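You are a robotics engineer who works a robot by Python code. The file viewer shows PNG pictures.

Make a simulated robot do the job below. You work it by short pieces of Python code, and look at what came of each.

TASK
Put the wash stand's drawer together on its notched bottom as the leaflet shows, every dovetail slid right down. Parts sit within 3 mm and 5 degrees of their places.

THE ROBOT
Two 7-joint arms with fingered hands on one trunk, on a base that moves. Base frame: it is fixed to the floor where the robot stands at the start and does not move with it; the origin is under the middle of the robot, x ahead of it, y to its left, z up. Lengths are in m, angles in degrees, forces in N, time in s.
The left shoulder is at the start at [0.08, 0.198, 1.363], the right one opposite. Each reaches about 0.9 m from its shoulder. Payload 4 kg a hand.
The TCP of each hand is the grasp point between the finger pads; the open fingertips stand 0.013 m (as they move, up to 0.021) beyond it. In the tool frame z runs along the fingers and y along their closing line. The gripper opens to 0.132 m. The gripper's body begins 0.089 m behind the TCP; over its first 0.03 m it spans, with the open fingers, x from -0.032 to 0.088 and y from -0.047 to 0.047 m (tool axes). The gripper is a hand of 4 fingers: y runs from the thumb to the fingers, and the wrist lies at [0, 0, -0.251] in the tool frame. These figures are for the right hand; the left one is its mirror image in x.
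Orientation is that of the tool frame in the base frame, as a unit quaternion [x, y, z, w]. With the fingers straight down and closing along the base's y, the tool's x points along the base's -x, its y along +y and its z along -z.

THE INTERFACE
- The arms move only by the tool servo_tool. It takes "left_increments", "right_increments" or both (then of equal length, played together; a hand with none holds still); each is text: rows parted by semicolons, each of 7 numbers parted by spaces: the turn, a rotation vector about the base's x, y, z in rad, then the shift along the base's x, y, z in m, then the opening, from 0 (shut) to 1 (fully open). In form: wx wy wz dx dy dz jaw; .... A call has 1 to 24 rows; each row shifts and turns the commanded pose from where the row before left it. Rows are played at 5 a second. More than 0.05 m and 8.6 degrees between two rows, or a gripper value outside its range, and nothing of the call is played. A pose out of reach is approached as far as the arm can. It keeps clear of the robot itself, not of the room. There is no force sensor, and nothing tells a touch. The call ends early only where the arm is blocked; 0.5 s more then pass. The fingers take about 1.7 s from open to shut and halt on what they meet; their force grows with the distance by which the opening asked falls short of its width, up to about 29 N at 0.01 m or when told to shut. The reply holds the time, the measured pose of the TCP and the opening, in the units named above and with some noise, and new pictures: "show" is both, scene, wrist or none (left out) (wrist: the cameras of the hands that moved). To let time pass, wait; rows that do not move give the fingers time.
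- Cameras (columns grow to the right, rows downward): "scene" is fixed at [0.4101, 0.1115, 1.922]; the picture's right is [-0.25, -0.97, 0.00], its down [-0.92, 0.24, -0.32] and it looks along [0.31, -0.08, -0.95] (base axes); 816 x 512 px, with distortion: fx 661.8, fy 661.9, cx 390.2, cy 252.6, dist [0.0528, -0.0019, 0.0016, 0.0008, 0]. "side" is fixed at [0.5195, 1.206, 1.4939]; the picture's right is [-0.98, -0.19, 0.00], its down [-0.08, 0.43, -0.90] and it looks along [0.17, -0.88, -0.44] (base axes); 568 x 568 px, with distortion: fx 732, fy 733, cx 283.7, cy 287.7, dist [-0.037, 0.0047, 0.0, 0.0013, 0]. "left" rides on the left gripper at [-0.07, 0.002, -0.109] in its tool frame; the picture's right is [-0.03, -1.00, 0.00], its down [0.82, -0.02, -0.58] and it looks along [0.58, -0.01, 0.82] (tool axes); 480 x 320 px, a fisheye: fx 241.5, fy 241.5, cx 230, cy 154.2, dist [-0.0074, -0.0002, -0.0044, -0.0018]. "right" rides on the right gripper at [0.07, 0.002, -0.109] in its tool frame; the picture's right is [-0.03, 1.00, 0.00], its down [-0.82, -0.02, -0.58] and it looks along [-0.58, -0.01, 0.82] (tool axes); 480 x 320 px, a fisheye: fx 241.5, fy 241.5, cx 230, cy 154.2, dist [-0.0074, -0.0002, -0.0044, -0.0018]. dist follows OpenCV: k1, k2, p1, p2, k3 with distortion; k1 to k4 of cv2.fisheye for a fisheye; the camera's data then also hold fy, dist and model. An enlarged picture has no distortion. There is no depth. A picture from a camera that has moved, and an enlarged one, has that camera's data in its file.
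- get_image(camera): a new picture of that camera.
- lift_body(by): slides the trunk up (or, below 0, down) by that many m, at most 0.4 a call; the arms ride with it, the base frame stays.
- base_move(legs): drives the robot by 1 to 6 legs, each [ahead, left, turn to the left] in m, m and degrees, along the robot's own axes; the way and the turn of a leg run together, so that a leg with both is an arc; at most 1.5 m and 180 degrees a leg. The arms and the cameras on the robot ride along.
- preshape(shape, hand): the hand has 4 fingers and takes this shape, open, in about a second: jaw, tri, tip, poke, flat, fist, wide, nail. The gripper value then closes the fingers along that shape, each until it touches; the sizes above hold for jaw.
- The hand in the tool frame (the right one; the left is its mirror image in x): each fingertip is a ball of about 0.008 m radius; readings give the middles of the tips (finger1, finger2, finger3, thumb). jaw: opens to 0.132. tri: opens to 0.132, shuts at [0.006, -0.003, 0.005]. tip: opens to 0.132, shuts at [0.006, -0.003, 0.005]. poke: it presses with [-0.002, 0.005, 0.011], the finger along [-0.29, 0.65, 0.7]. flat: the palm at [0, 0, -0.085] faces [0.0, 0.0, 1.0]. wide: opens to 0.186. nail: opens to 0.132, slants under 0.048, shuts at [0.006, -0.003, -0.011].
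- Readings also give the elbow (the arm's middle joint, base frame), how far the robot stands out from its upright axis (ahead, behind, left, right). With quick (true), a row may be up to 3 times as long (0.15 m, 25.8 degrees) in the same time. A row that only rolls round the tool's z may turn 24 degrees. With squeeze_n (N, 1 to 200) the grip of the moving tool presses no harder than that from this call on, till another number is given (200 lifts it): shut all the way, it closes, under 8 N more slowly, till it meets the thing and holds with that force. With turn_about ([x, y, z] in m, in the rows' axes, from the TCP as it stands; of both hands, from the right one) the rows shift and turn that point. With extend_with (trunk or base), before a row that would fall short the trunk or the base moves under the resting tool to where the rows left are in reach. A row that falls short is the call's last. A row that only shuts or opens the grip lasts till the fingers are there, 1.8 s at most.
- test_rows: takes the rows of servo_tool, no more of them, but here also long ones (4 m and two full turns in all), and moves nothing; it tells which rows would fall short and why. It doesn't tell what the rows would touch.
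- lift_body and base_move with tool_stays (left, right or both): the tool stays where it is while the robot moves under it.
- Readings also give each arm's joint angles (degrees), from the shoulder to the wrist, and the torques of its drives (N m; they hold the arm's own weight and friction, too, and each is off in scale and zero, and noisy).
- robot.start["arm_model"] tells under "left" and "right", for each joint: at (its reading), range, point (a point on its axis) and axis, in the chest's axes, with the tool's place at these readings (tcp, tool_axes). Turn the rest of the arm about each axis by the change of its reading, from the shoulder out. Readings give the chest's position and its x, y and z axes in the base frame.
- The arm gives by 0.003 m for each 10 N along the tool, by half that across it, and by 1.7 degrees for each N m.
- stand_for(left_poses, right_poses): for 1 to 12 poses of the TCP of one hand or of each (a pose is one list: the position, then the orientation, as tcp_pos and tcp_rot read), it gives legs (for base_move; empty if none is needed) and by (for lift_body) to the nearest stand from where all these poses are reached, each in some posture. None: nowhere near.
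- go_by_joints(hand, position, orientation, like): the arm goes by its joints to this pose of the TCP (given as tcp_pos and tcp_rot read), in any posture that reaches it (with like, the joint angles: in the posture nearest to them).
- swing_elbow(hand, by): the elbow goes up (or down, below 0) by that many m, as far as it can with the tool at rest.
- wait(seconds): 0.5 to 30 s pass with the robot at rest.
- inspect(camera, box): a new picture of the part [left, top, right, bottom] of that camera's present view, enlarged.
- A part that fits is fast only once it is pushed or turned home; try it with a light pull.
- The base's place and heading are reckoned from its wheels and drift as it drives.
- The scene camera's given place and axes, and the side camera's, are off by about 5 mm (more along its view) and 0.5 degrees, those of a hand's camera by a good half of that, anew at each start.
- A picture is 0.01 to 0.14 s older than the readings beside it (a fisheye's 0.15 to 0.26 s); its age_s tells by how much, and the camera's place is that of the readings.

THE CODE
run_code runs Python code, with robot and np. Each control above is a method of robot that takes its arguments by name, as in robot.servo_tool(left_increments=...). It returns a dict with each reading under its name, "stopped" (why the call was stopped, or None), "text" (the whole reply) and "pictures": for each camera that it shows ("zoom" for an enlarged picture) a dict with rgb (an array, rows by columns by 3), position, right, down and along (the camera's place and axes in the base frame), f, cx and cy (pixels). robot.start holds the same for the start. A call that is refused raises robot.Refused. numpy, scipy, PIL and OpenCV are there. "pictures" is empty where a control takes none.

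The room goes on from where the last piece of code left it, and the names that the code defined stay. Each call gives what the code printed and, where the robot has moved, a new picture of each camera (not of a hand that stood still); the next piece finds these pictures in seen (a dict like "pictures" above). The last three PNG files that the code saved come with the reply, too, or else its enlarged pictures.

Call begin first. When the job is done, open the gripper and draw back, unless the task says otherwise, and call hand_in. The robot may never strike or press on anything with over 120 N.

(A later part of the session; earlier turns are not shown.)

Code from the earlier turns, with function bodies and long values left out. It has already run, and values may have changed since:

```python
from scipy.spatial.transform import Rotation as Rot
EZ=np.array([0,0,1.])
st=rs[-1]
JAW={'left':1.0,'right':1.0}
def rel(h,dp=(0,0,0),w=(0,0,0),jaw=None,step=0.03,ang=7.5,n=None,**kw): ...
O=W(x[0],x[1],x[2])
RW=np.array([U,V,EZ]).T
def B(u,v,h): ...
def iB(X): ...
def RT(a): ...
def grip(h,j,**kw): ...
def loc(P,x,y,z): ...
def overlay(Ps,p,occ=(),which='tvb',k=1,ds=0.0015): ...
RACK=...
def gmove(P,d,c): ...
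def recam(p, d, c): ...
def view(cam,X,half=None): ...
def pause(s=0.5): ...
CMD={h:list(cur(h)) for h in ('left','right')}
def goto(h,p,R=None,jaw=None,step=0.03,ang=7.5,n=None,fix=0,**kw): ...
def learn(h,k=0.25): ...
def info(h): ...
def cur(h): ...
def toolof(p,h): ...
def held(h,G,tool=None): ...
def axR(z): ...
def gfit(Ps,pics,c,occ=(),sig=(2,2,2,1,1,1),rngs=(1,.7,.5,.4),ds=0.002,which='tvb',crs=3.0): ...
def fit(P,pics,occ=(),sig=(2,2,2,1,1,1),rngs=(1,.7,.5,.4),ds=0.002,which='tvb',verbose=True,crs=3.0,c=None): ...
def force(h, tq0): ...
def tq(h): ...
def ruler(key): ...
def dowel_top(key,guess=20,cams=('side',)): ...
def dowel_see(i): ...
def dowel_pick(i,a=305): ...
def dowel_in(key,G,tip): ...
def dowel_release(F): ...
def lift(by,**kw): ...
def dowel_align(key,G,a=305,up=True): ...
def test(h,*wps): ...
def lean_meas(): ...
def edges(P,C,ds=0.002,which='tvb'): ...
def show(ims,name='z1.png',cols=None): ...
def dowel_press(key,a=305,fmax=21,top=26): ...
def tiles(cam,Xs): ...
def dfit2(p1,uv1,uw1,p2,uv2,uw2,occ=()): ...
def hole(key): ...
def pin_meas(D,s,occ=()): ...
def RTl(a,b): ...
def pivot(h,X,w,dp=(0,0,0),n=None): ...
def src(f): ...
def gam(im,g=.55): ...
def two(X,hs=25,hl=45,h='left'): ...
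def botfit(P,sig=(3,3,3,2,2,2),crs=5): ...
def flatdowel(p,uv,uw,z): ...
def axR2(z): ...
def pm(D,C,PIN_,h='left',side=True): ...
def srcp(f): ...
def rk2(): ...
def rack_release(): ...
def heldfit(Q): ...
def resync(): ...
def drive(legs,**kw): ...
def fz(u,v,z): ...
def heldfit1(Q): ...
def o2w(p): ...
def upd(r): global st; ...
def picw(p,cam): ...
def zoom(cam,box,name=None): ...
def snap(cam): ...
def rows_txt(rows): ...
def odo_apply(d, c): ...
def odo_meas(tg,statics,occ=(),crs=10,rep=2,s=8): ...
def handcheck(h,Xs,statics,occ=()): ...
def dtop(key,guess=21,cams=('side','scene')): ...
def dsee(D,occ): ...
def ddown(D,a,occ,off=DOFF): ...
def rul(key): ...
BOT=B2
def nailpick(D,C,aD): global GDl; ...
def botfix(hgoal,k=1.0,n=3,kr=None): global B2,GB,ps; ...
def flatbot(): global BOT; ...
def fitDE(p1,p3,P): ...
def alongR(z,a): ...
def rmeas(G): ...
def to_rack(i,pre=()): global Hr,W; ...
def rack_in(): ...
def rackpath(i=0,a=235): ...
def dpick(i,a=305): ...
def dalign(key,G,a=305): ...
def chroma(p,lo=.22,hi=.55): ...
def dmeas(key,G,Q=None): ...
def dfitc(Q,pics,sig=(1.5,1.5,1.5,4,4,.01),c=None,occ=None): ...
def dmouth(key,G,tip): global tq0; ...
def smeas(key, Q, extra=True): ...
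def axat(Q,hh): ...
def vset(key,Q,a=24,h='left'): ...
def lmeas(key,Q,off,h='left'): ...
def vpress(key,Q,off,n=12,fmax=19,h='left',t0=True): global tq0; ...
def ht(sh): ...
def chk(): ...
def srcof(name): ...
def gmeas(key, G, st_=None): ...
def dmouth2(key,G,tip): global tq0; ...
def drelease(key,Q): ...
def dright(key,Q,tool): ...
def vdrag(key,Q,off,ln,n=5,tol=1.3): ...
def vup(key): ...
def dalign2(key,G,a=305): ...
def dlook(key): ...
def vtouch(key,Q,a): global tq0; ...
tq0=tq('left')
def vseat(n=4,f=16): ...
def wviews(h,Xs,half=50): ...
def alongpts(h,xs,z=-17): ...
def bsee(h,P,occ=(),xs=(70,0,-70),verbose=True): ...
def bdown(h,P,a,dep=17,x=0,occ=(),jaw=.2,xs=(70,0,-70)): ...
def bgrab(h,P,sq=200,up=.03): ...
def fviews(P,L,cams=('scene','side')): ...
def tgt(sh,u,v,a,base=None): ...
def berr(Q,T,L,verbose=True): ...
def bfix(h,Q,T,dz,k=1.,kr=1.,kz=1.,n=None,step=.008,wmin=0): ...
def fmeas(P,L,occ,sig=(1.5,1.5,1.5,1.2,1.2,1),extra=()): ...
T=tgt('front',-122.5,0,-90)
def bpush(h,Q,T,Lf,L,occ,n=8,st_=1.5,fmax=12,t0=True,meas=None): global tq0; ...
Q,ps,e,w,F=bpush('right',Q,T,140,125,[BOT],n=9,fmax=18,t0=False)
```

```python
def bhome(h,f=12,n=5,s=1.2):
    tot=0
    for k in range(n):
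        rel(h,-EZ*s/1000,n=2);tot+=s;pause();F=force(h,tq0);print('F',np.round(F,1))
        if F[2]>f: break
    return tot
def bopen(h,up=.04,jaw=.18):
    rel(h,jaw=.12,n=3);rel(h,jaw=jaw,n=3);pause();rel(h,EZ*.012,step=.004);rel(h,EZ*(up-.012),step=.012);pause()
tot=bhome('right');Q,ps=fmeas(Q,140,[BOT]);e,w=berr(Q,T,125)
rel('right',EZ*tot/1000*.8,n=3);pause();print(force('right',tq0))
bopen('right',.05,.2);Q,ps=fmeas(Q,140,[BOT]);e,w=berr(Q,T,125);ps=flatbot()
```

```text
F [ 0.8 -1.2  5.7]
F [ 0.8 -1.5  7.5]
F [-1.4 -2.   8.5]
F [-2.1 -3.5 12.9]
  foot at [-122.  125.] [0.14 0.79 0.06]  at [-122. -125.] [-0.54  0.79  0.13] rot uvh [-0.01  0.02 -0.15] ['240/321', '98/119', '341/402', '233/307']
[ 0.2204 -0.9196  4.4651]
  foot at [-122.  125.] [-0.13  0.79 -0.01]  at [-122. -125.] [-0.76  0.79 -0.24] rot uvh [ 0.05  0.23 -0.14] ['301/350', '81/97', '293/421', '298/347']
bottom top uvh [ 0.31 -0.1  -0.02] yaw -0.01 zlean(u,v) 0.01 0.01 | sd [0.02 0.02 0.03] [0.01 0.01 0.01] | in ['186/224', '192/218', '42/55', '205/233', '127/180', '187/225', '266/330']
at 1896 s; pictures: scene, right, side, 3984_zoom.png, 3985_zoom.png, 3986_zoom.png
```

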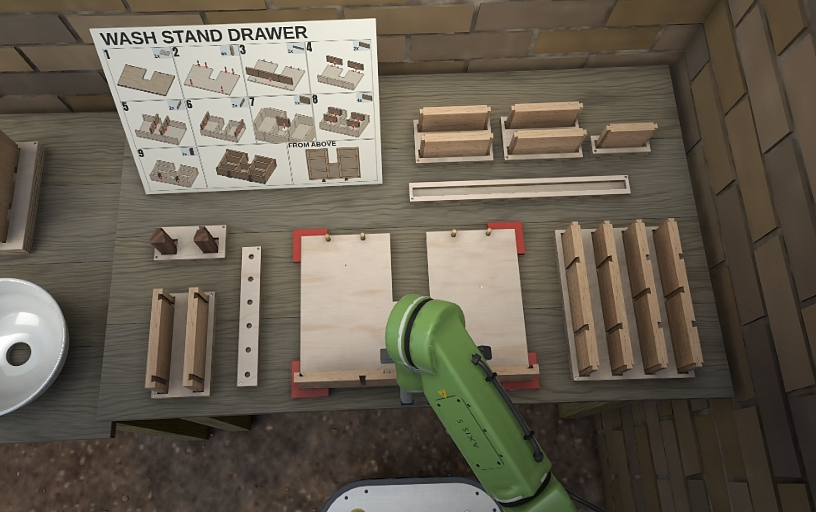

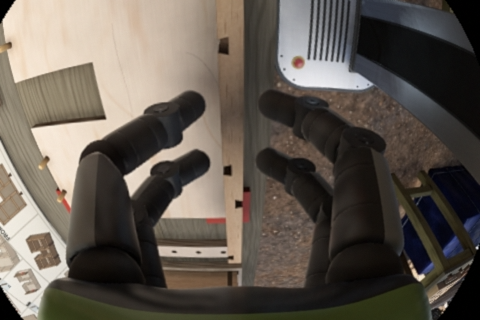

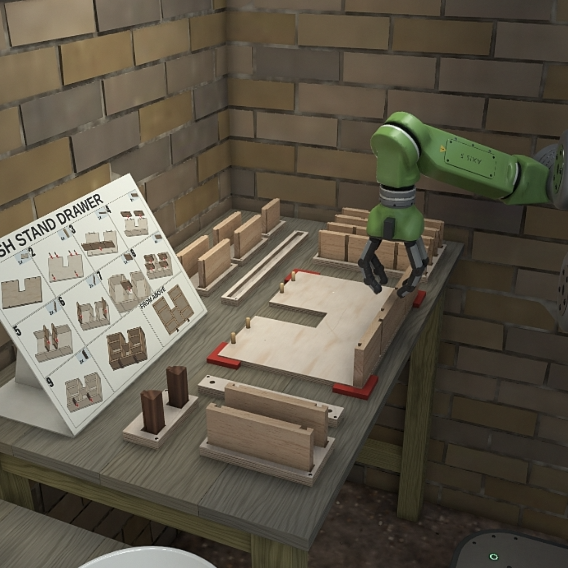

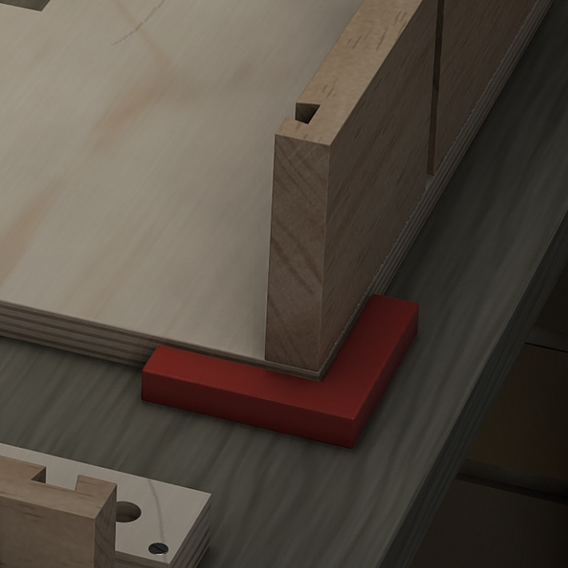

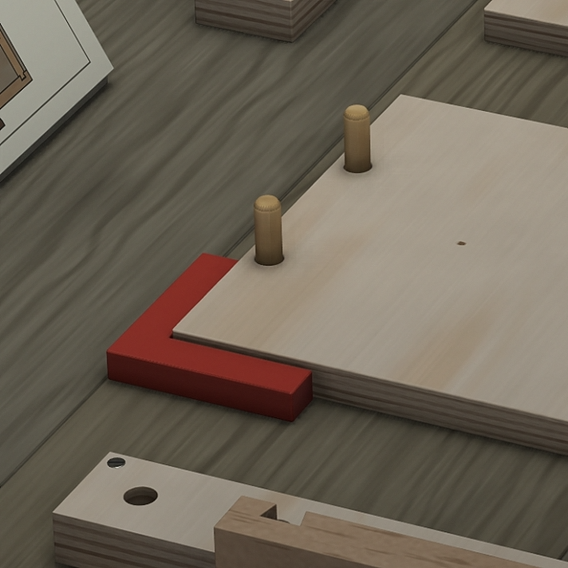

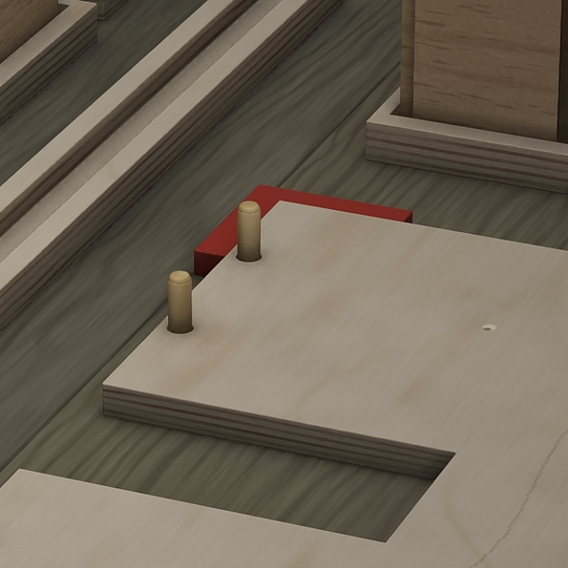

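```python
ASM={'front':tgt('front',-122.5,0,-90)}
Q,ps=fmeas(Q,140,[BOT]);berr(Q,ASM['front'],125);ASM['front']=Q
rel('right',EZ*.04,step=.02);goto('right',B(-.05,-.15,.15),RT(240));goto('right',B(-.03,-.33,.16),RT(180));pause()
drive([[.055,0,0]])
upd(robot.preshape(shape='jaw',hand='left'));JAW['left']=1;grip('left',.17)
goto('left',B(-.25,.58,.15),RT(70));goto('left',B(-.07,.48,.14),RT(30));goto('left',B(-.0,.33,.135),RT(0));pause();resync();info('left');info('right')
TG=[('left',B(-.10,.17,0)),('left',B(.11,.15,0)),('right',B(.11,-.16,0)),('right',B(.02,-.03,0)),('right',B(-.10,-.17,0))]
d,ps=odo_meas(TG,[BOT,ASM['front']],rep=1,crs=6)
show([overlay([gmove(BOT,d,O),gmove(ASM['front'],d,O)],p,which='t') for p in ps],cols=3)
```

```text
foot at [-122.  125.] [-0.4   0.35 -0.13]  at [-122. -125.] [-0.62  0.36 -0.33] rot uvh [ 0.05  0.33 -0.05] ['296/350', '81/97', '296/422', '293/349']
base [0.2268, 0.102, -12.3] [-0.449  -0.0008  0.5674] out [0.525, 0.275, 0.659, 0.39]
left uvh [  0.4 328.1 133.3] yaw 359.98 lean 0.09 0.24 err [0. 0. 0.] [ 0. -0. -0.] w 0.023 q [20.0, -11.8, 50.2, 75.6, 117.4, 150.7, 7.7] chest 1.3997
right uvh [  23.9 -331.5  155.4] yaw 180.10 lean 0.13 -0.10 err [-0. -0.  0.] [-0. -0. -0.] w 0.0277 q [18.4, -7.7, 52.9, 70.1, 114.9, 153.8, 6.6] chest 1.3997
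seems moved [-1.29 -0.21 -0.46] [-0.026 -0.015  0.066] ['122/153', '40/40', '3/49', '241/358', '19/127', '66/180']
at 1917 s; pictures: scene, right, left, side, z1.png
```

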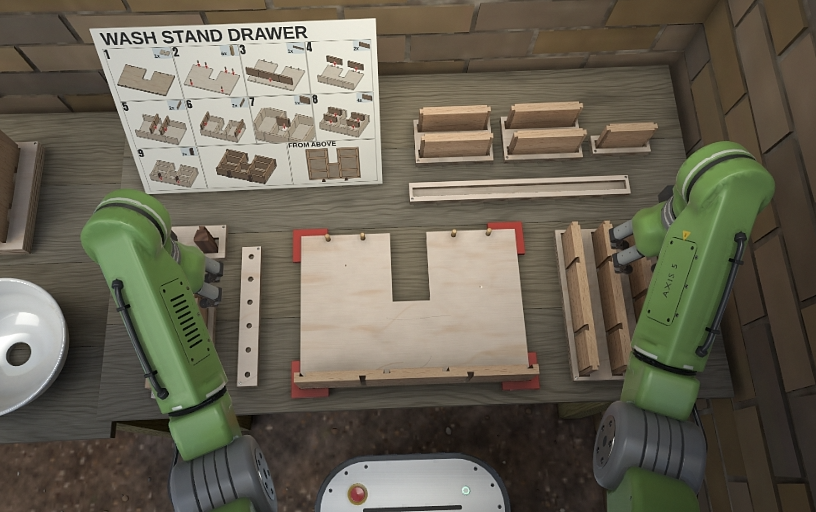

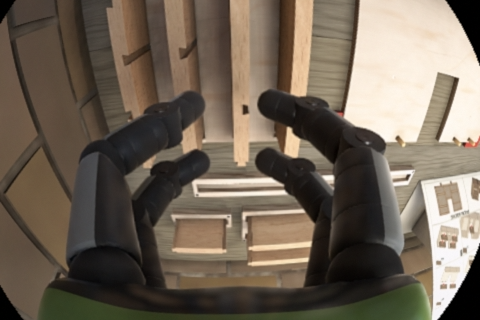

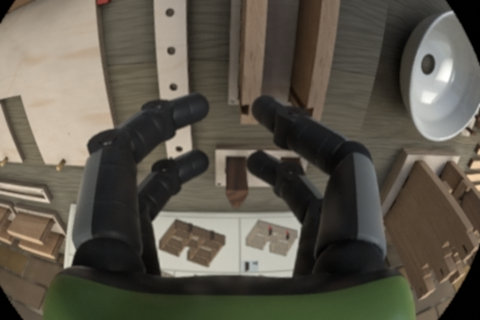

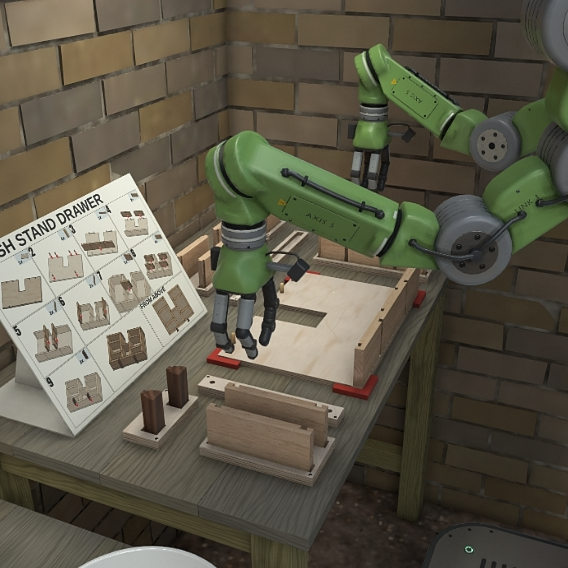

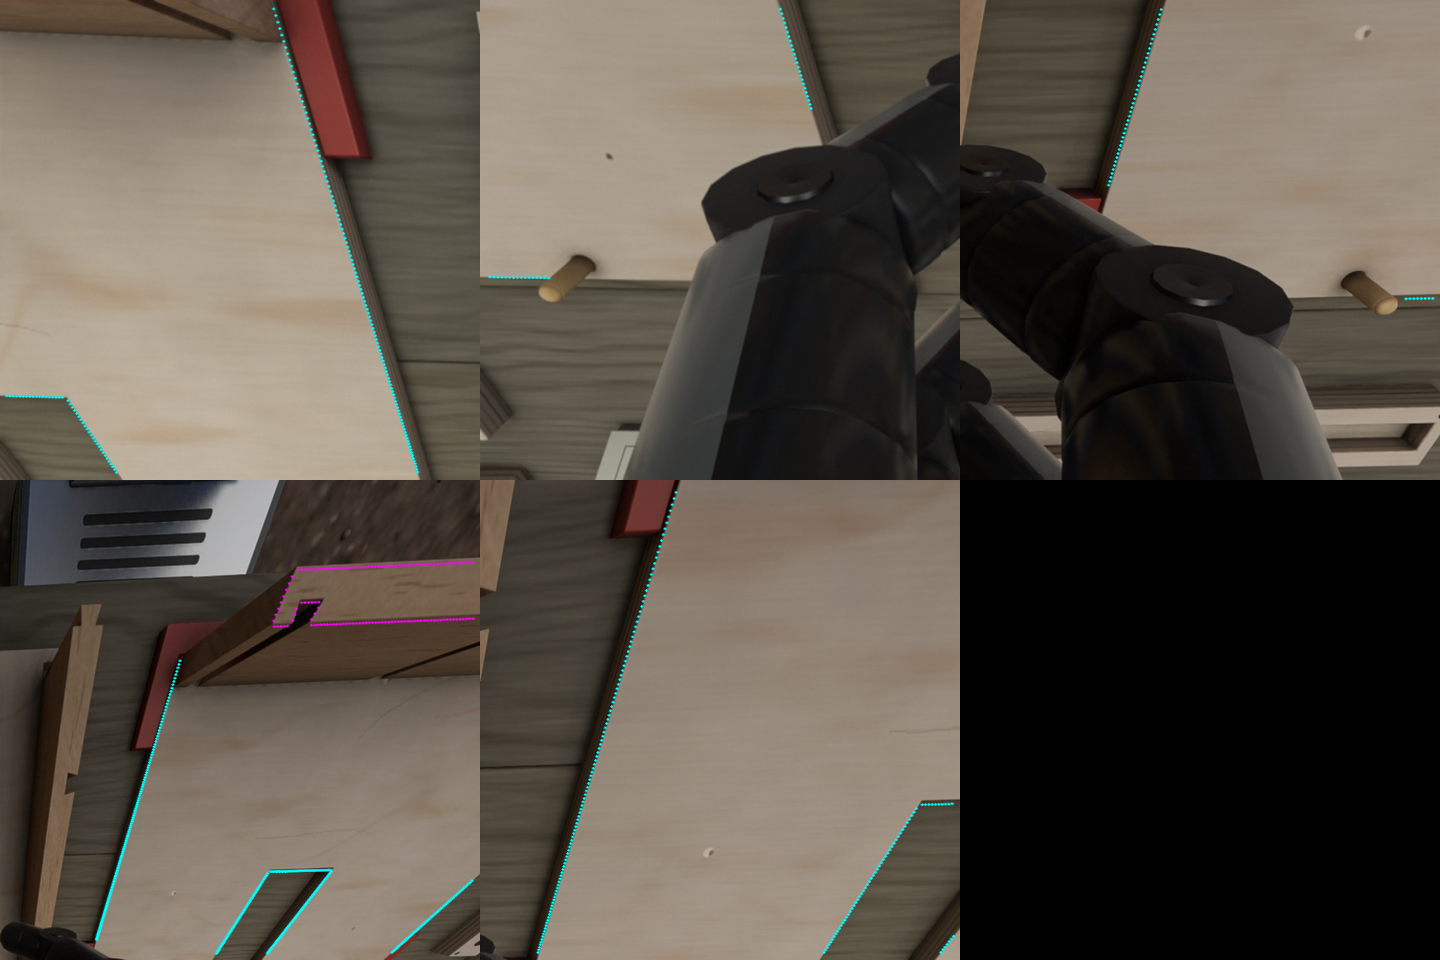

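```python
odo_apply(d,O)
Q,G,ps=bdown('left',RACK['b1'],0,dep=9,jaw=.17,occ=[RACK['b2']],xs=(62,0,-62))
pp=[view('side',RACK['b1']['t'],50)]
show([overlay([Q],p,which='t') for p in ps]+[pp[0]['rgb']],cols=4)
```

```text
top in tool [ 0.45  0.81 22.71] yaw -0.17 ['96/103', '119/122', '118/119']
  top in tool [-0.68  0.96 -8.06] yaw 0.38 ['81/82', '108/108', '110/118']
  top in tool [-0.49 -0.41 -8.88] yaw -0.12 ['80/82', '107/108', '111/116']
left uvh [-50.3 345.9  55.5] yaw 359.92 lean -0.19 -0.37 err [0.1 0.  1.4] [-0.33  0.16  0.07] w 0.023 q [25.8, -14.0, 34.2, 87.9, 127.2, 138.6, 11.4] chest 1.3872999999999998
at 1924 s; pictures: scene, left, side, z1.png
```

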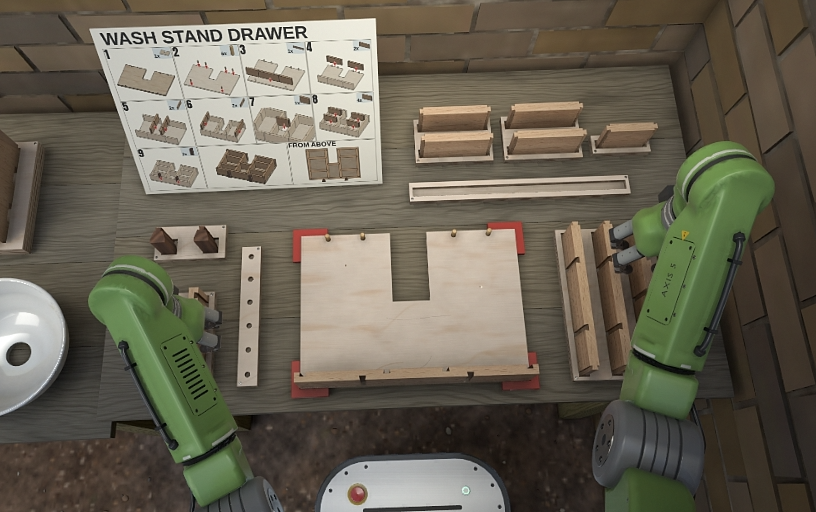

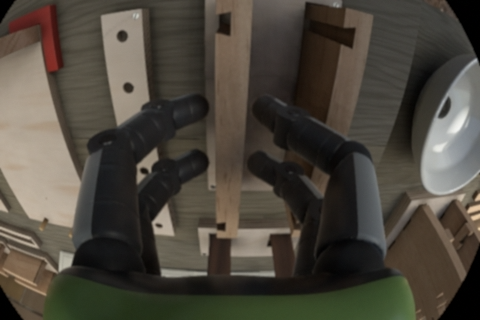

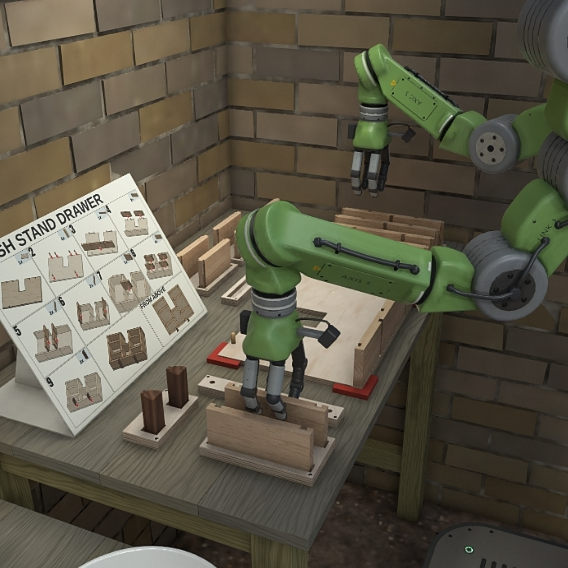

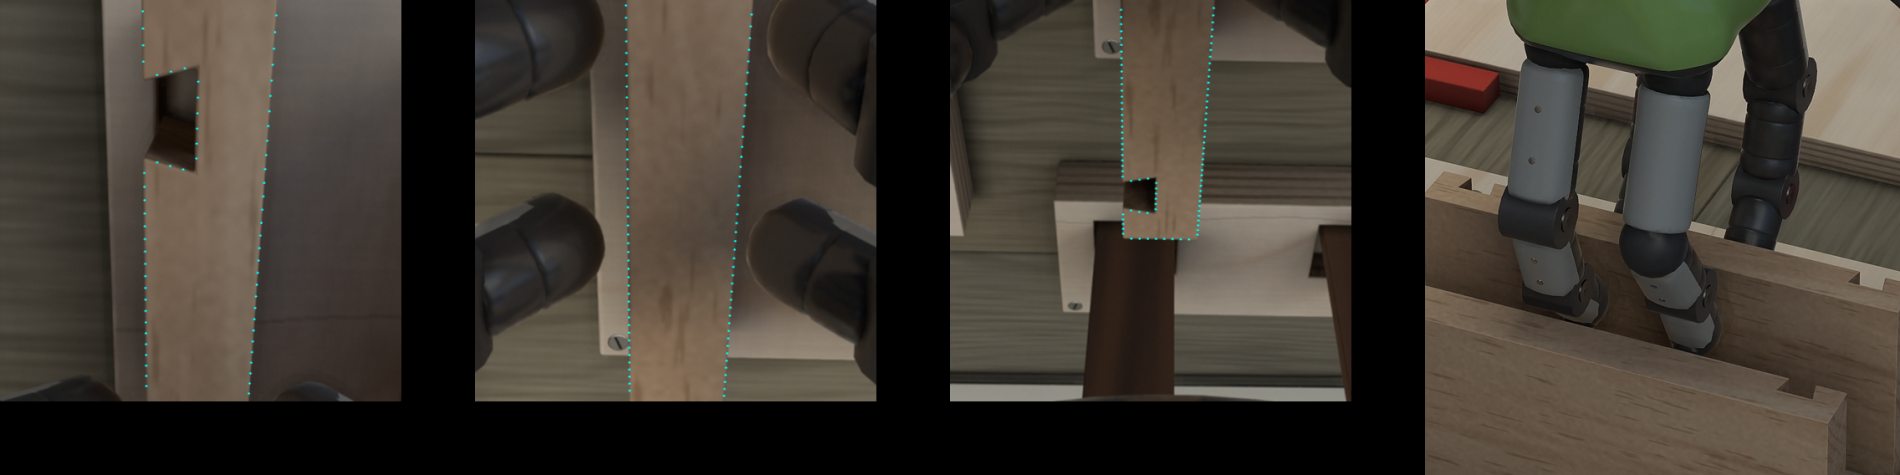

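```python
P=bgrab('left',Q);Q,G,yw,ps=bsee('left',P,xs=(62,0,-62));print(np.round(np.array(st['left_fingertips'])*1000,1).tolist())
rel('left',EZ*.055,step=.015)
T=tgt('back',122.5,108.75,-90)
def toolfor(T,G,dz):
    R=T['R']@G['R'].T;return T['t']+EZ*dz/1000-R@G['t'],R
goto('left',B(.04,.23,.14),RT(315),step=.02,ang=6);goto('left',*toolfor(T,G,75),step=.02,ang=6);goto('left',*toolfor(T,G,32),step=.012);pause();learn('left',.3);info('left')
def wmeas(h,P,statics,Xr,xs=(62,0,-62),fixed=(('side',0),),sig=(1.5,1.5,1.5,1.2,1.2,1),half=50,occ=()):
    tp,R=cur(h);zt=((P['t']-tp)@R)[2]*1000;nr=len(Xr)
    ps,tool=wviews(h,list(Xr)+alongpts(h,xs,zt),half)
    d,cov,inl=gfit(statics,ps,tool[0]-.1*tool[1][:,2],occ=[P]+list(occ),sig=(1.2,1.2,1,.25,.25,.25),rngs=(1.5,1,.6,.4),which='t',ds=.0015,crs=2.5)
    ps=[recam(p,d,tool[0]-.1*tool[1][:,2]) for p in ps];tool=toolof(ps[0],h)
    pf=[view(c,loc(P,x,0,-35)) for c,x in fixed]
    Q=fit(P,ps[nr:]+pf,occ=list(statics)+list(occ),sig=sig,crs=2.5,verbose=False,ds=.0015);Q['reg']=inl
    return Q,ps+pf,tool
P=held('left',G);Xr=[B(.12,.18,0),B(.03,.186,0),B(.02,.03,0),B(.12,.0,0)]
Q,ps,tool=wmeas('left',P,[BOT],Xr);berr(Q,T,30);print(Q['reg'],(tool[0]-CMD['left'][0])@RW*1000)
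show([overlay([Q,BOT],p,which='tvb' if p['cam']=='side' else 't') for p in ps],cols=4)
```

```text
w 0.0129 [[-17.6, 13.4, 4.7], [17.4, 12.1, 4.1], [18.2, -12.2, 3.8], [-19.1, -11.5, 4.1]]
F [-1.   0.   0.7]
  top in tool [ -0.59   0.53 -10.38] yaw -0.63 ['79/81', '102/105', '99/120']
[[-17.6, 13.4, 4.7], [17.4, 12.1, 4.1], [18.2, -12.2, 3.8], [-19.1, -11.5, 4.1]]
left uvh [124.5 109.5  92.7] yaw 269.50 lean -0.18 0.14 err [0.8 1.  0.7] [-0.02  0.14  0.11] w 0.0126 q [-9.8, 13.2, 37.6, 50.2, 135.3, 126.0, -35.2] chest 1.3952999999999998
  foot at [123. 139.] [ 0.94 -0.24 32.43]  at [123.  79.] [ 0.56 -0.23 32.72] rot uvh [-0.28 -0.53 -0.36] ['69/104', '76/86', '81/97', '356/437']
['23/23', '74/74', '13/14', '31/32', '19/19', '21/26', '147/158'] [-0.279  -0.0283  1.3363]
at 1936 s; pictures: scene, left, side, z1.png
```

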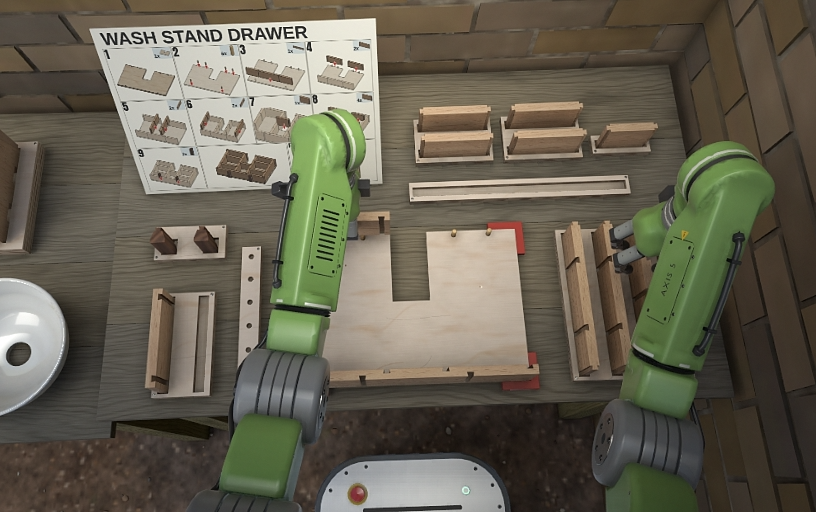

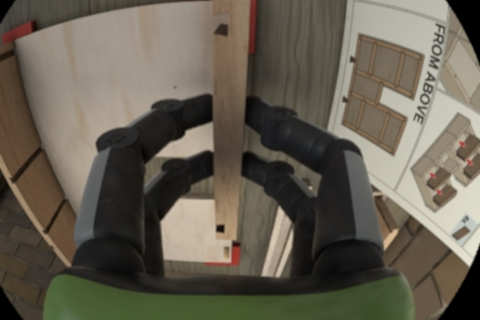

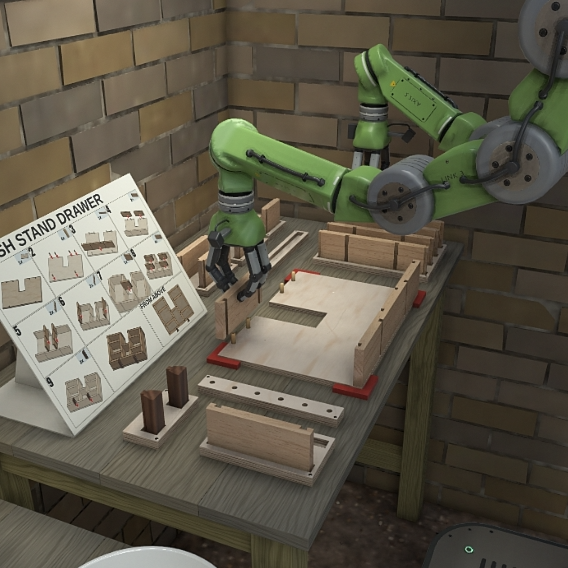

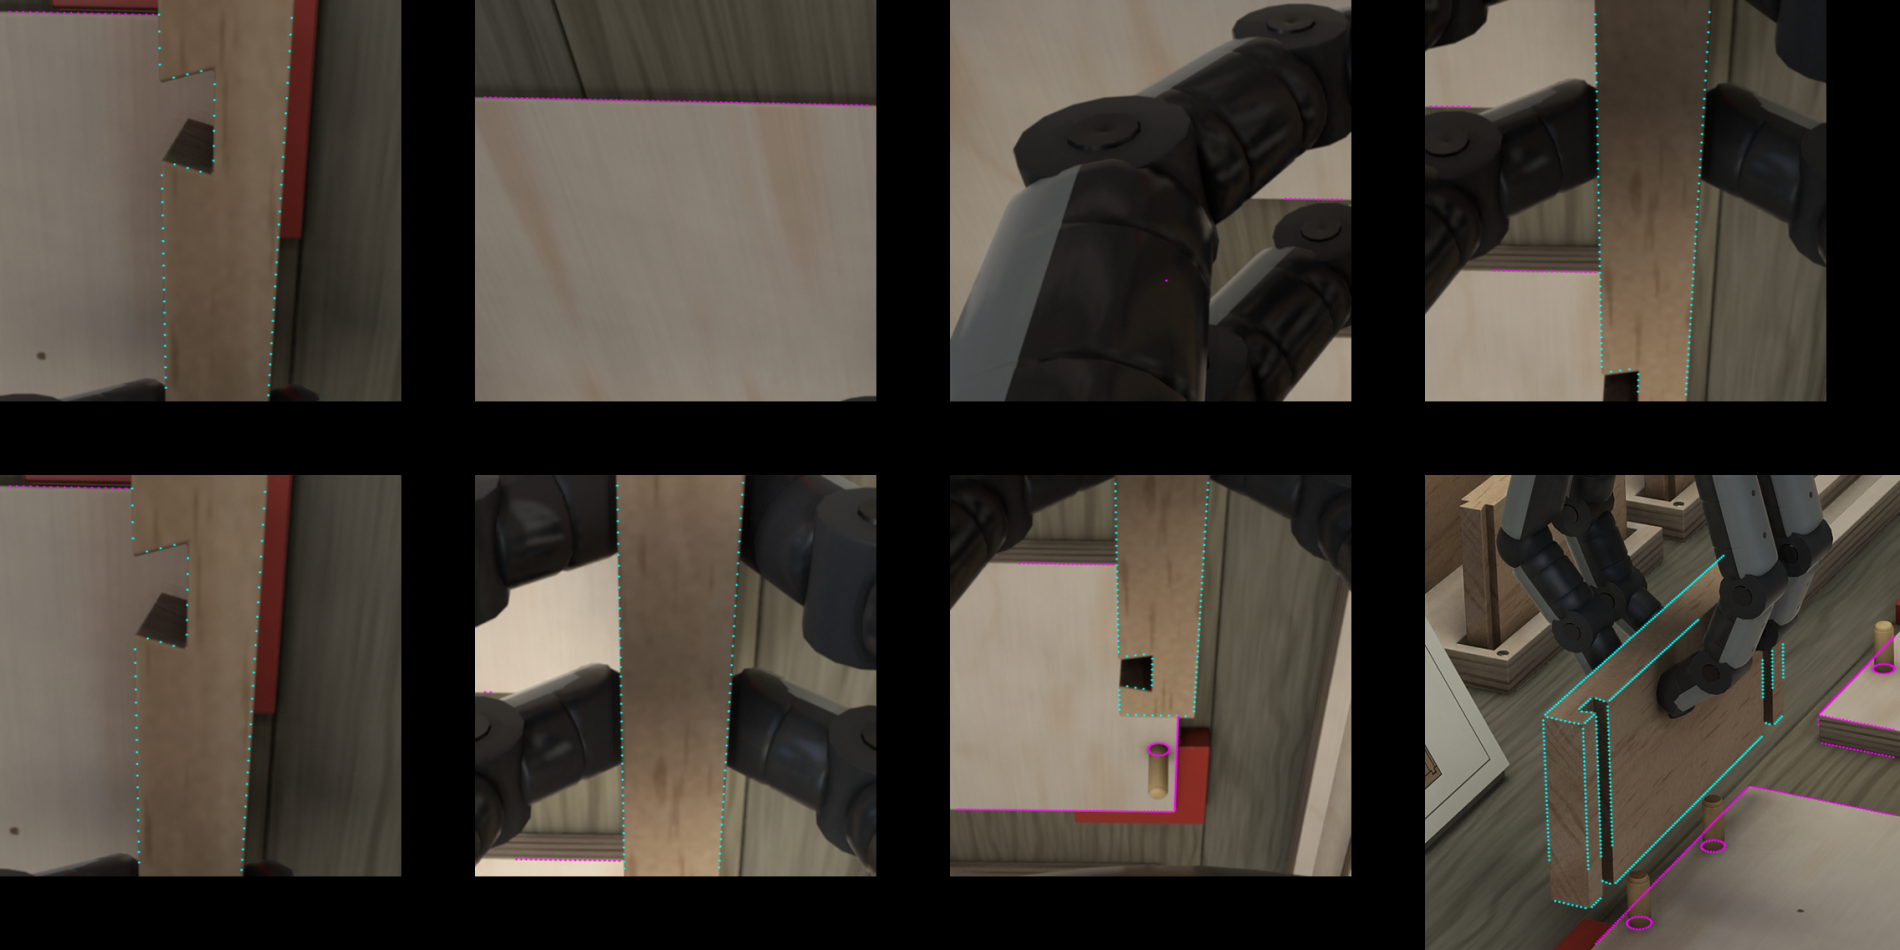

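```python
Xr=[B(.03,.186,0),B(-.12,.1,.07)]
def mA(Q,Lf,occ):
    Q,ps,tool=wmeas('left',Q,occ,Xr,fixed=FX);return Q,ps
FX=(('side',0),('scene',60))
def balign(h,Q,T,L,occ,meas,dz=23.5,tol=.5,n=6,Lf=0):
    for k in range(n):
        Q=bfix(h,Q,T,dz,k=.75,kr=.75,wmin=.1)
        Q,ps=meas(Q,Lf,occ);e,w=berr(Q,T,L)
        if abs(e[:,:2]).max()<tol and abs(w[:2]).max()<.45 and e[:,2].mean()<dz+1.5: break
    return Q,ps,e,w
occ=[BOT,ASM['front']]
Q,ps,e,w=balign('left',Q,T,30,occ,mA)
if abs(e[:,:2]).max()<.9:
    Q,ps,e,w,F=bpush('left',Q,T,0,30,occ,n=9,fmax=8,meas=mA)
show([overlay([Q]+occ,p,which='tvb' if p['cam']!='left' else 't') for p in ps],cols=4)
```

```text
foot at [123. 139.] [ 1.4   0.2  23.79]  at [123.  79.] [ 1.49  0.21 24.1 ] rot uvh [-0.3  -0.44  0.09] ['95/104', '85/86', '89/97', '359/442', '165/205']
  foot at [123. 139.] [-0.49 -0.41 22.62]  at [123.  79.] [-0.38 -0.41 22.89] rot uvh [-0.26  0.13  0.11] ['97/104', '84/85', '87/96', '374/445', '184/201']
F [ 0.6 -0.1 -0.3]  foot at [123. 139.] [-0.18 -0.94 21.62]  at [123.  79.] [-0.09 -0.93 21.9 ] rot uvh [-0.27  0.1   0.09] ['93/104', '85/86', '89/97', '320/449', '170/204']
F [ 0.3  0.1 -0.1]  foot at [123. 139.] [-0.87 -0.73 20.2 ]  at [123.  79.] [-0.77 -0.73 20.39] rot uvh [-0.19  0.04  0.1 ] ['98/104', '85/85', '89/97', '352/441', '191/203']
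F [0.2 0.1 0.1]  foot at [123. 139.] [-0.76 -1.31 19.02]  at [123.  79.] [-0.66 -1.31 19.25] rot uvh [-0.22  0.13  0.09] ['103/104', '83/84', '91/98', '344/437', '191/204']
F [0.3 0.5 1.4]  foot at [123. 139.] [-0.69 -0.52 17.25]  at [123.  79.] [-0.67 -0.52 17.24] rot uvh [ 0.01 -0.23  0.02] ['98/104', '84/86', '89/96', '330/436', '183/203']
F [0.3 0.2 0.9]  foot at [123. 139.] [-0.5  -0.18 15.07]  at [123.  79.] [-0.11 -0.18 15.3 ] rot uvh [-0.22 -0.18  0.37] ['102/104', '86/86', '88/95', '367/446', '189/203']
F [-0.   1.   0.7]  foot at [123. 139.] [-0.62 -0.29 13.69]  at [123.  79.] [-0.18 -0.29 13.69] rot uvh [ 0.   -0.    0.42] ['101/104', '85/86', '90/96', '331/433', '193/204']
F [-0.   0.   0.9]  foot at [123. 139.] [-0.62 -0.3  11.78]  at [123.  79.] [-0.23 -0.29 12.02] rot uvh [-0.23 -0.13  0.37] ['100/104', '86/86', '88/95', '373/450', '188/200']
F [0.  0.9 0.6]  foot at [123. 139.] [-0.63 -0.29 10.74]  at [123.  79.] [-0.18 -0.29 10.76] rot uvh [-0.01  0.    0.43] ['100/104', '86/86', '90/96', '371/436', '193/204']
F [-0.4  0.2  0.8]  foot at [123. 139.] [-0.55 -0.33  8.31]  at [123.  79.] [-0.07 -0.32  8.56] rot uvh [-0.25  0.16  0.45] ['99/104', '85/86', '91/95', '385/442', '188/202']
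at 1949 s; pictures: scene, left, side, z1.png
```

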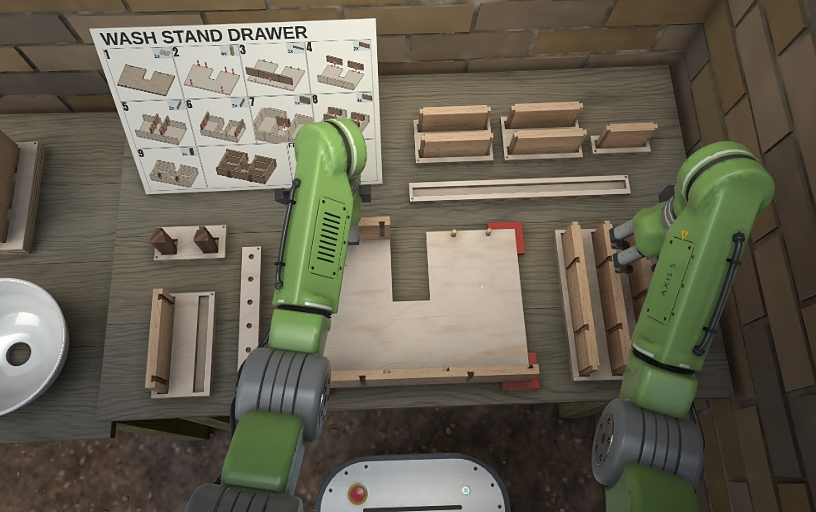

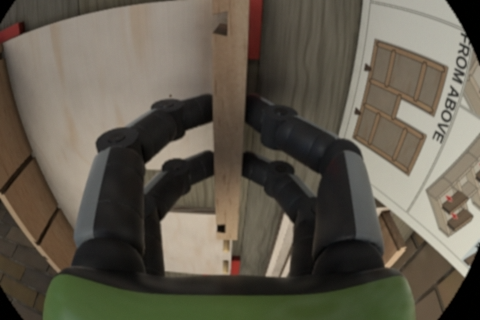

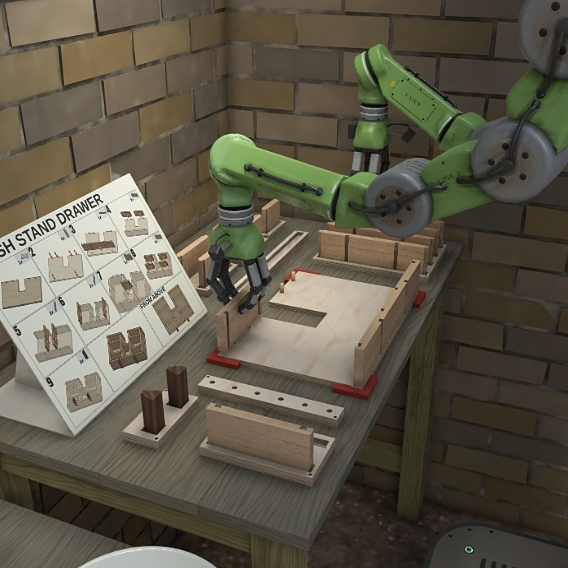

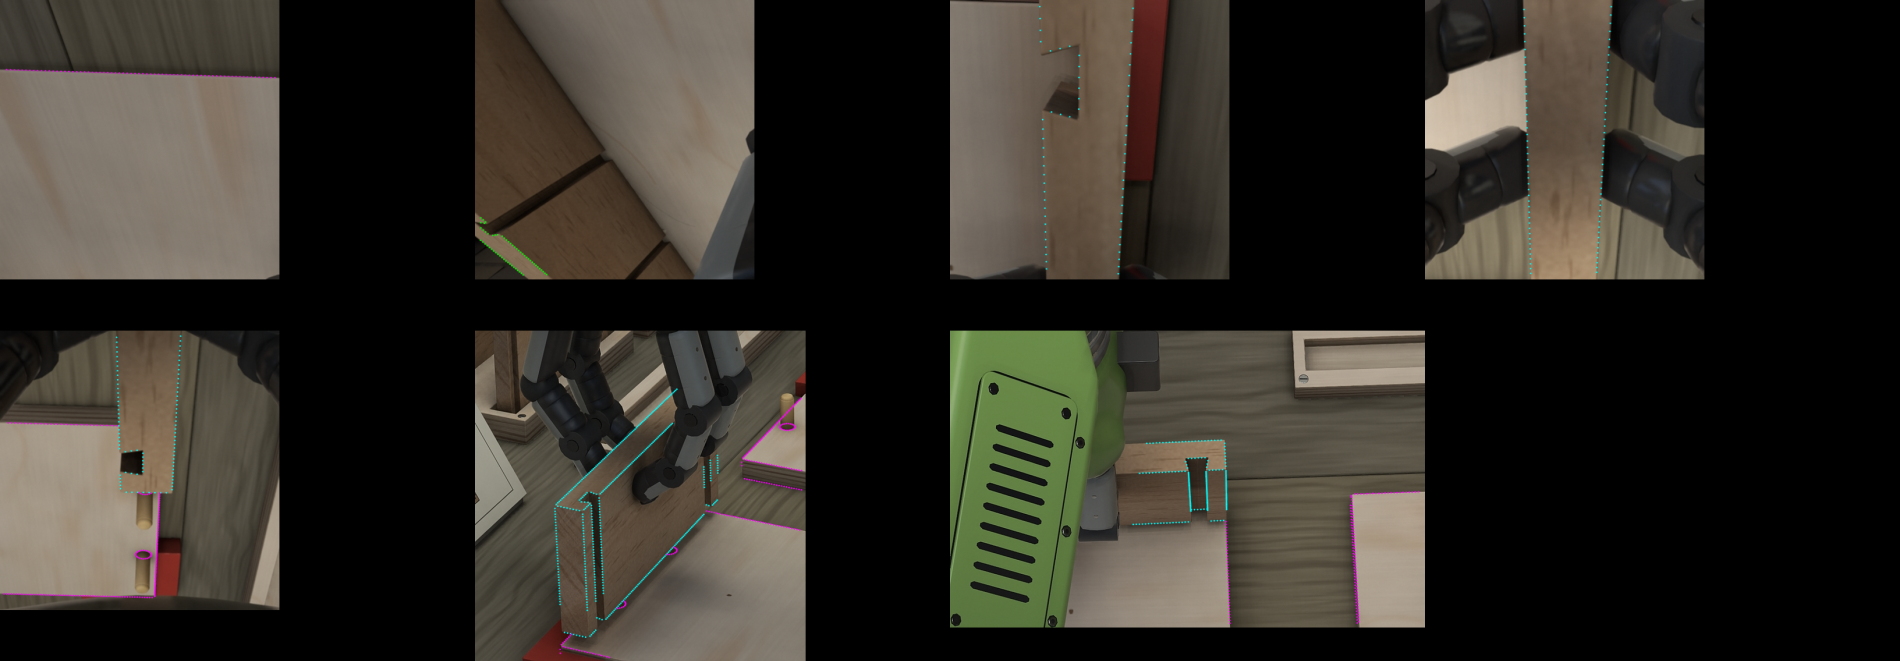

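```python
Q=bfix('left',Q,T,6.5,k=.7,kr=.8,wmin=.3)
Q,ps,e,w,F=bpush('left',Q,T,0,30,occ,n=7,fmax=10,meas=mA,t0=False)
if e[:,2].max()<.6:
    tot=bhome('left',f=13);Q,ps=mA(Q,0,occ);e,w=berr(Q,T,30)
    rel('left',EZ*tot/1000,n=3);pause();print(force('left',tq0))
    bopen('left',.05,.17);Q,ps=mA(Q,0,occ);e,w=berr(Q,T,30);ASM['bL']=Q
show([overlay([Q]+occ,p,which='tvb' if p['cam']!='left' else 't') for p in ps[2:]],cols=3)
```

```text
F [-0.6  2.   1.2]  foot at [123. 139.] [-0.15 -0.31  5.1 ]  at [123.  79.] [-0.37 -0.31  4.93] rot uvh [ 0.16  0.06 -0.22] ['103/104', '84/85', '90/95', '366/441', '189/202']
F [-0.2  0.1  0.4]  foot at [123. 139.] [-0.03 -0.44  3.72]  at [123.  79.] [-0.3  -0.44  4.01] rot uvh [-0.27  0.16 -0.25] ['62/105', '82/86', '81/95', '348/439', '173/204']
F [0.6 1.  1.4]  foot at [123. 139.] [-0.36 -0.41  2.79]  at [123.  79.] [-0.55 -0.41  2.92] rot uvh [-0.12 -0.08 -0.18] ['79/105', '78/86', '78/95', '355/443', '184/202']
F [-0.2 -0.   1. ]  foot at [123. 139.] [-0.29 -0.17  0.97]  at [123.  79.] [-0.54 -0.17  1.35] rot uvh [-0.36  0.15 -0.24] ['92/105', '60/85', '74/95', '350/441', '200/204']
F [-0.6  1.   2.9]  foot at [123. 139.] [-0.31 -0.36  0.05]  at [123.  79.] [-0.53 -0.36  0.19] rot uvh [-0.14  0.39 -0.21] ['58/105', '80/86', '78/95', '395/444', '175/202']
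F [-3.1  0.7  7.2]
F [-3.2  0.6  9.7]
F [-4.5  3.1 12.7]
F [-5.8  3.8 15.6]
  foot at [123. 139.] [-0.27 -0.41  0.05]  at [123.  79.] [-0.5  -0.41  0.18] rot uvh [-0.12  0.6  -0.22] ['91/104', '74/86', '78/96', '386/446', '178/204']
[-0.431   1.6394  4.8828]
  foot at [123. 139.] [-0.36 -0.36  0.09]  at [123.  79.] [-0.57 -0.35  0.19] rot uvh [-0.1  -0.03 -0.19] ['145/170', '101/103', '99/101', '466/536', '190/206']
at 1967 s; pictures: scene, left, side, z1.png
```

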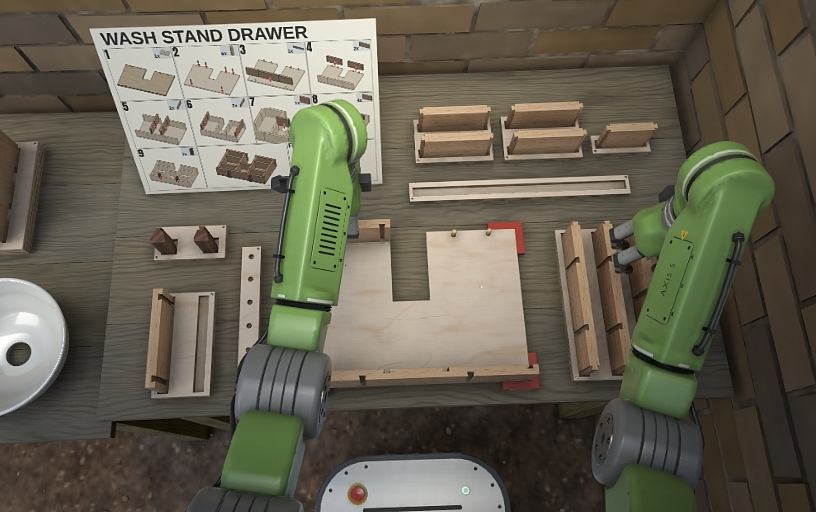

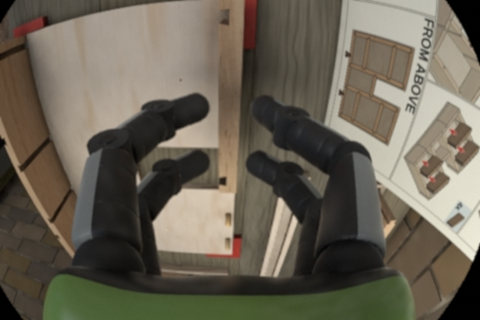

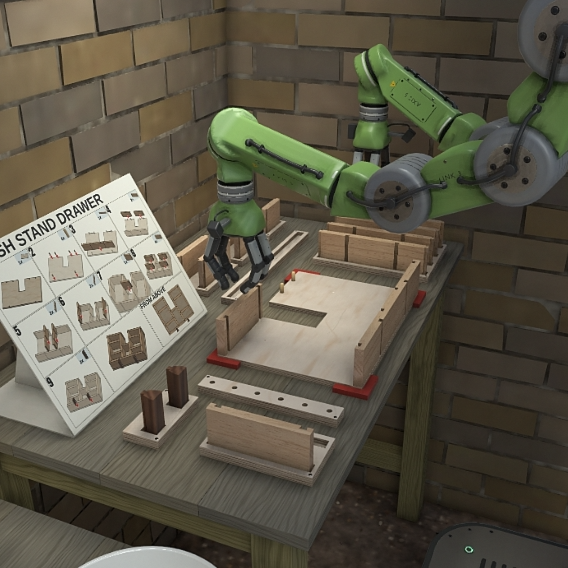

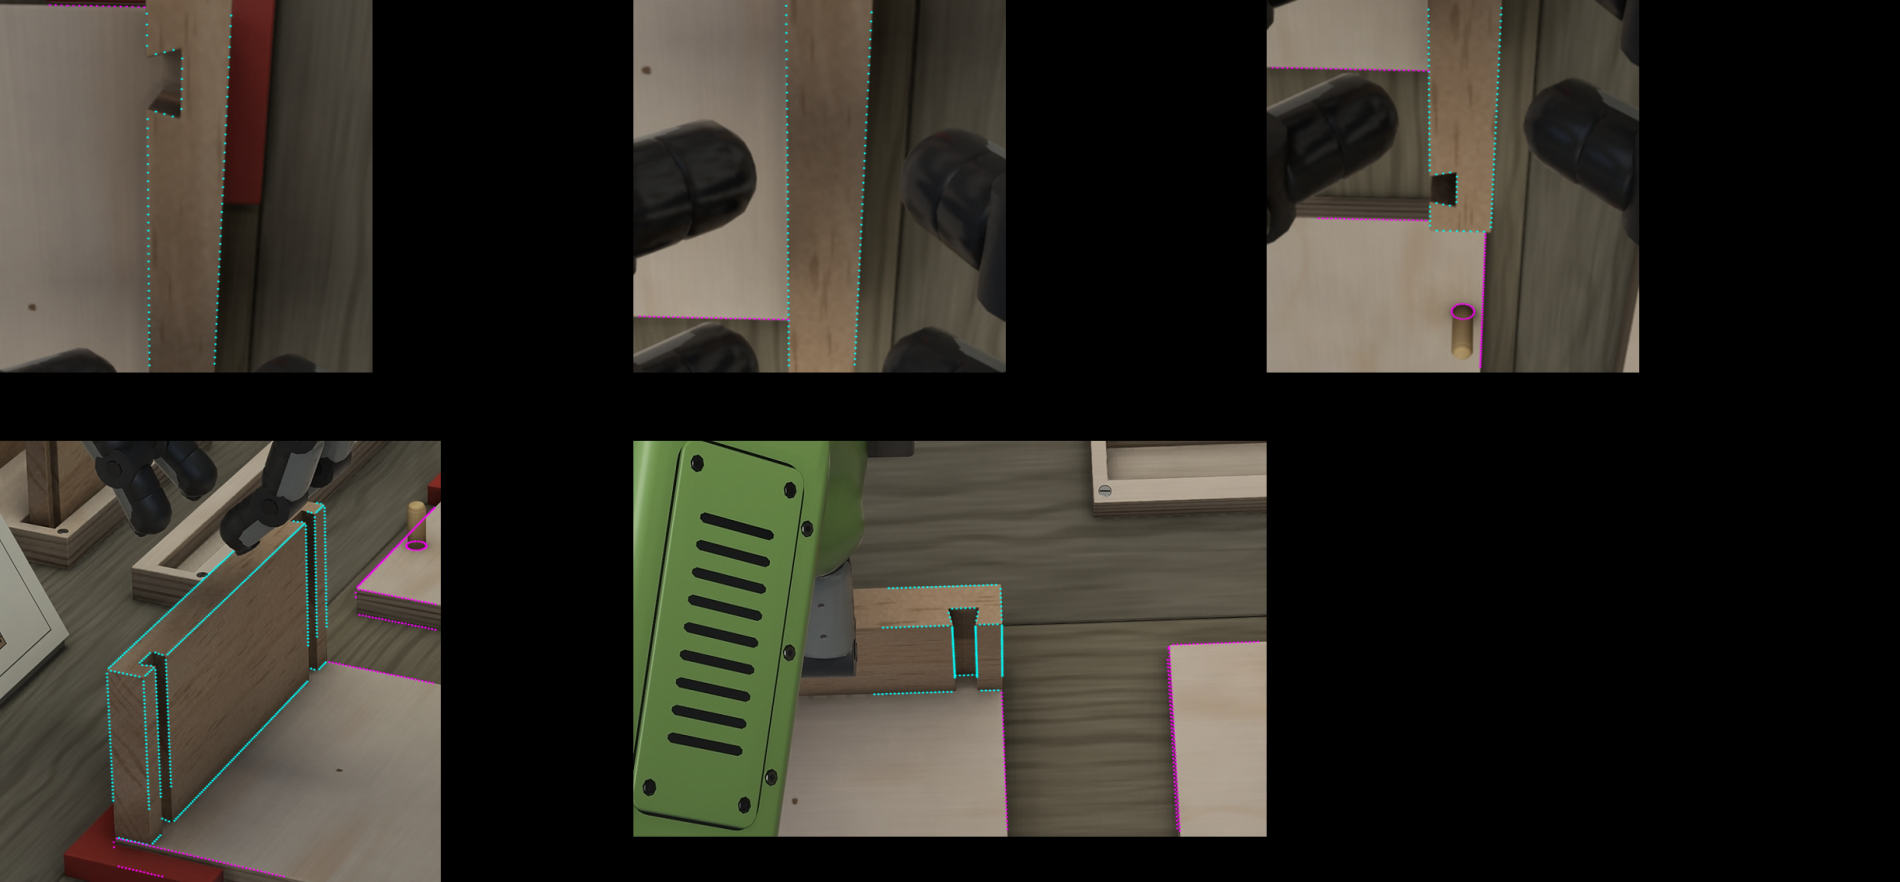

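```python
goto('left',B(.11,.13,.135),RT(275));goto('left',B(.04,.26,.135),RT(320));goto('left',B(-.03,.39,.125),RT(0))
Q,G,ps=bdown('left',RACK['b2'],0,dep=12,jaw=.17,xs=(62,0,-62))
P=bgrab('left',Q);Q,G,yw,ps=bsee('left',P,xs=(62,0,-62));print(np.round(np.array(st['left_fingertips'])*1000,1).tolist())
rel('left',EZ*.062,step=.015)
T=tgt('back',122.5,-108.75,-90)
goto('left',B(.03,.23,.145),RT(315),step=.02,ang=6);goto('left',B(.03,.0,.145),RT(270),step=.02,ang=6);pause();info('left')
drive([[.05,0,0]])
goto('left',*toolfor(T,G,80),step=.02,ang=6);goto('left',*toolfor(T,G,34),step=.012);pause();learn('left',.3);info('left')
occ=[BOT,ASM['front'],ASM['bL']];Xr=[B(.03,-.03,0),B(.1,.03,0),B(.03,-.186,0)];FX=(('side',0),('scene',60))
Q,ps=mA(held('left',G),0,occ);berr(Q,T,30);print(Q['reg'])
show([overlay([Q]+occ,p,which='tvb' if p['cam']!='left' else 't') for p in ps],cols=4)
```

```text
top in tool [ 0.19  0.86 21.65] yaw -0.06 ['94/103', '113/122', '110/118']
  top in tool [ -1.06   0.22 -11.59] yaw -0.06 ['77/79', '105/106', '115/117']
left uvh [-49.8 402.2  53.2] yaw 0.04 lean -0.20 -0.25 err [ 0.  -0.2  0.7] [-0.2   0.35  0.02] w 0.0224 q [33.4, -8.5, 33.1, 81.9, 129.2, 135.8, 5.8] chest 1.3864
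w 0.0128 [[-18.2, 12.8, 4.3], [17.8, 13.0, 4.3], [18.1, -11.2, 4.2], [-18.6, -10.3, 3.9]]
F [-0.2 -0.2  0.1]
  top in tool [ -1.09   1.04 -13.52] yaw 0.03 ['73/78', '106/106', '109/116']
[[-18.2, 12.8, 4.3], [17.8, 13.0, 4.3], [18.1, -11.2, 4.2], [-17.6, -11.2, 3.5]]
left uvh [ 29.6   1.6 144.7] yaw 270.32 lean -0.18 0.14 err [-0.4  1.6 -0.3] [0.14 0.18 0.32] w 0.012 q [-25.7, -4.6, 56.8, 57.9, 124.0, 142.6, -29.7] chest 1.3986
base [0.2765, 0.0901, -12.1] [-0.3954 -0.0027  0.5686] out [0.539, 0.275, 0.287, 0.391]
left uvh [ 124.2 -109.7   89.1] yaw 270.49 lean 0.02 -0.16 err [ 0.3  0.2 -1. ] [-0.17  0.13  0.33] w 0.012 q [-34.5, 25.9, 25.4, 47.3, 138.1, 121.9, -7.0] chest 1.3923999999999999
  foot at [123. -79.] [ 0.55 -0.94 31.49]  at [ 123. -139.] [ 1.   -0.93 32.03] rot uvh [-0.52 -0.01  0.43] ['59/103', '59/85', '72/96', '338/473', '141/158']
['57/57', '29/29', '16/16', '5/5']
at 1995 s; pictures: scene, right, left, side, z1.png
```

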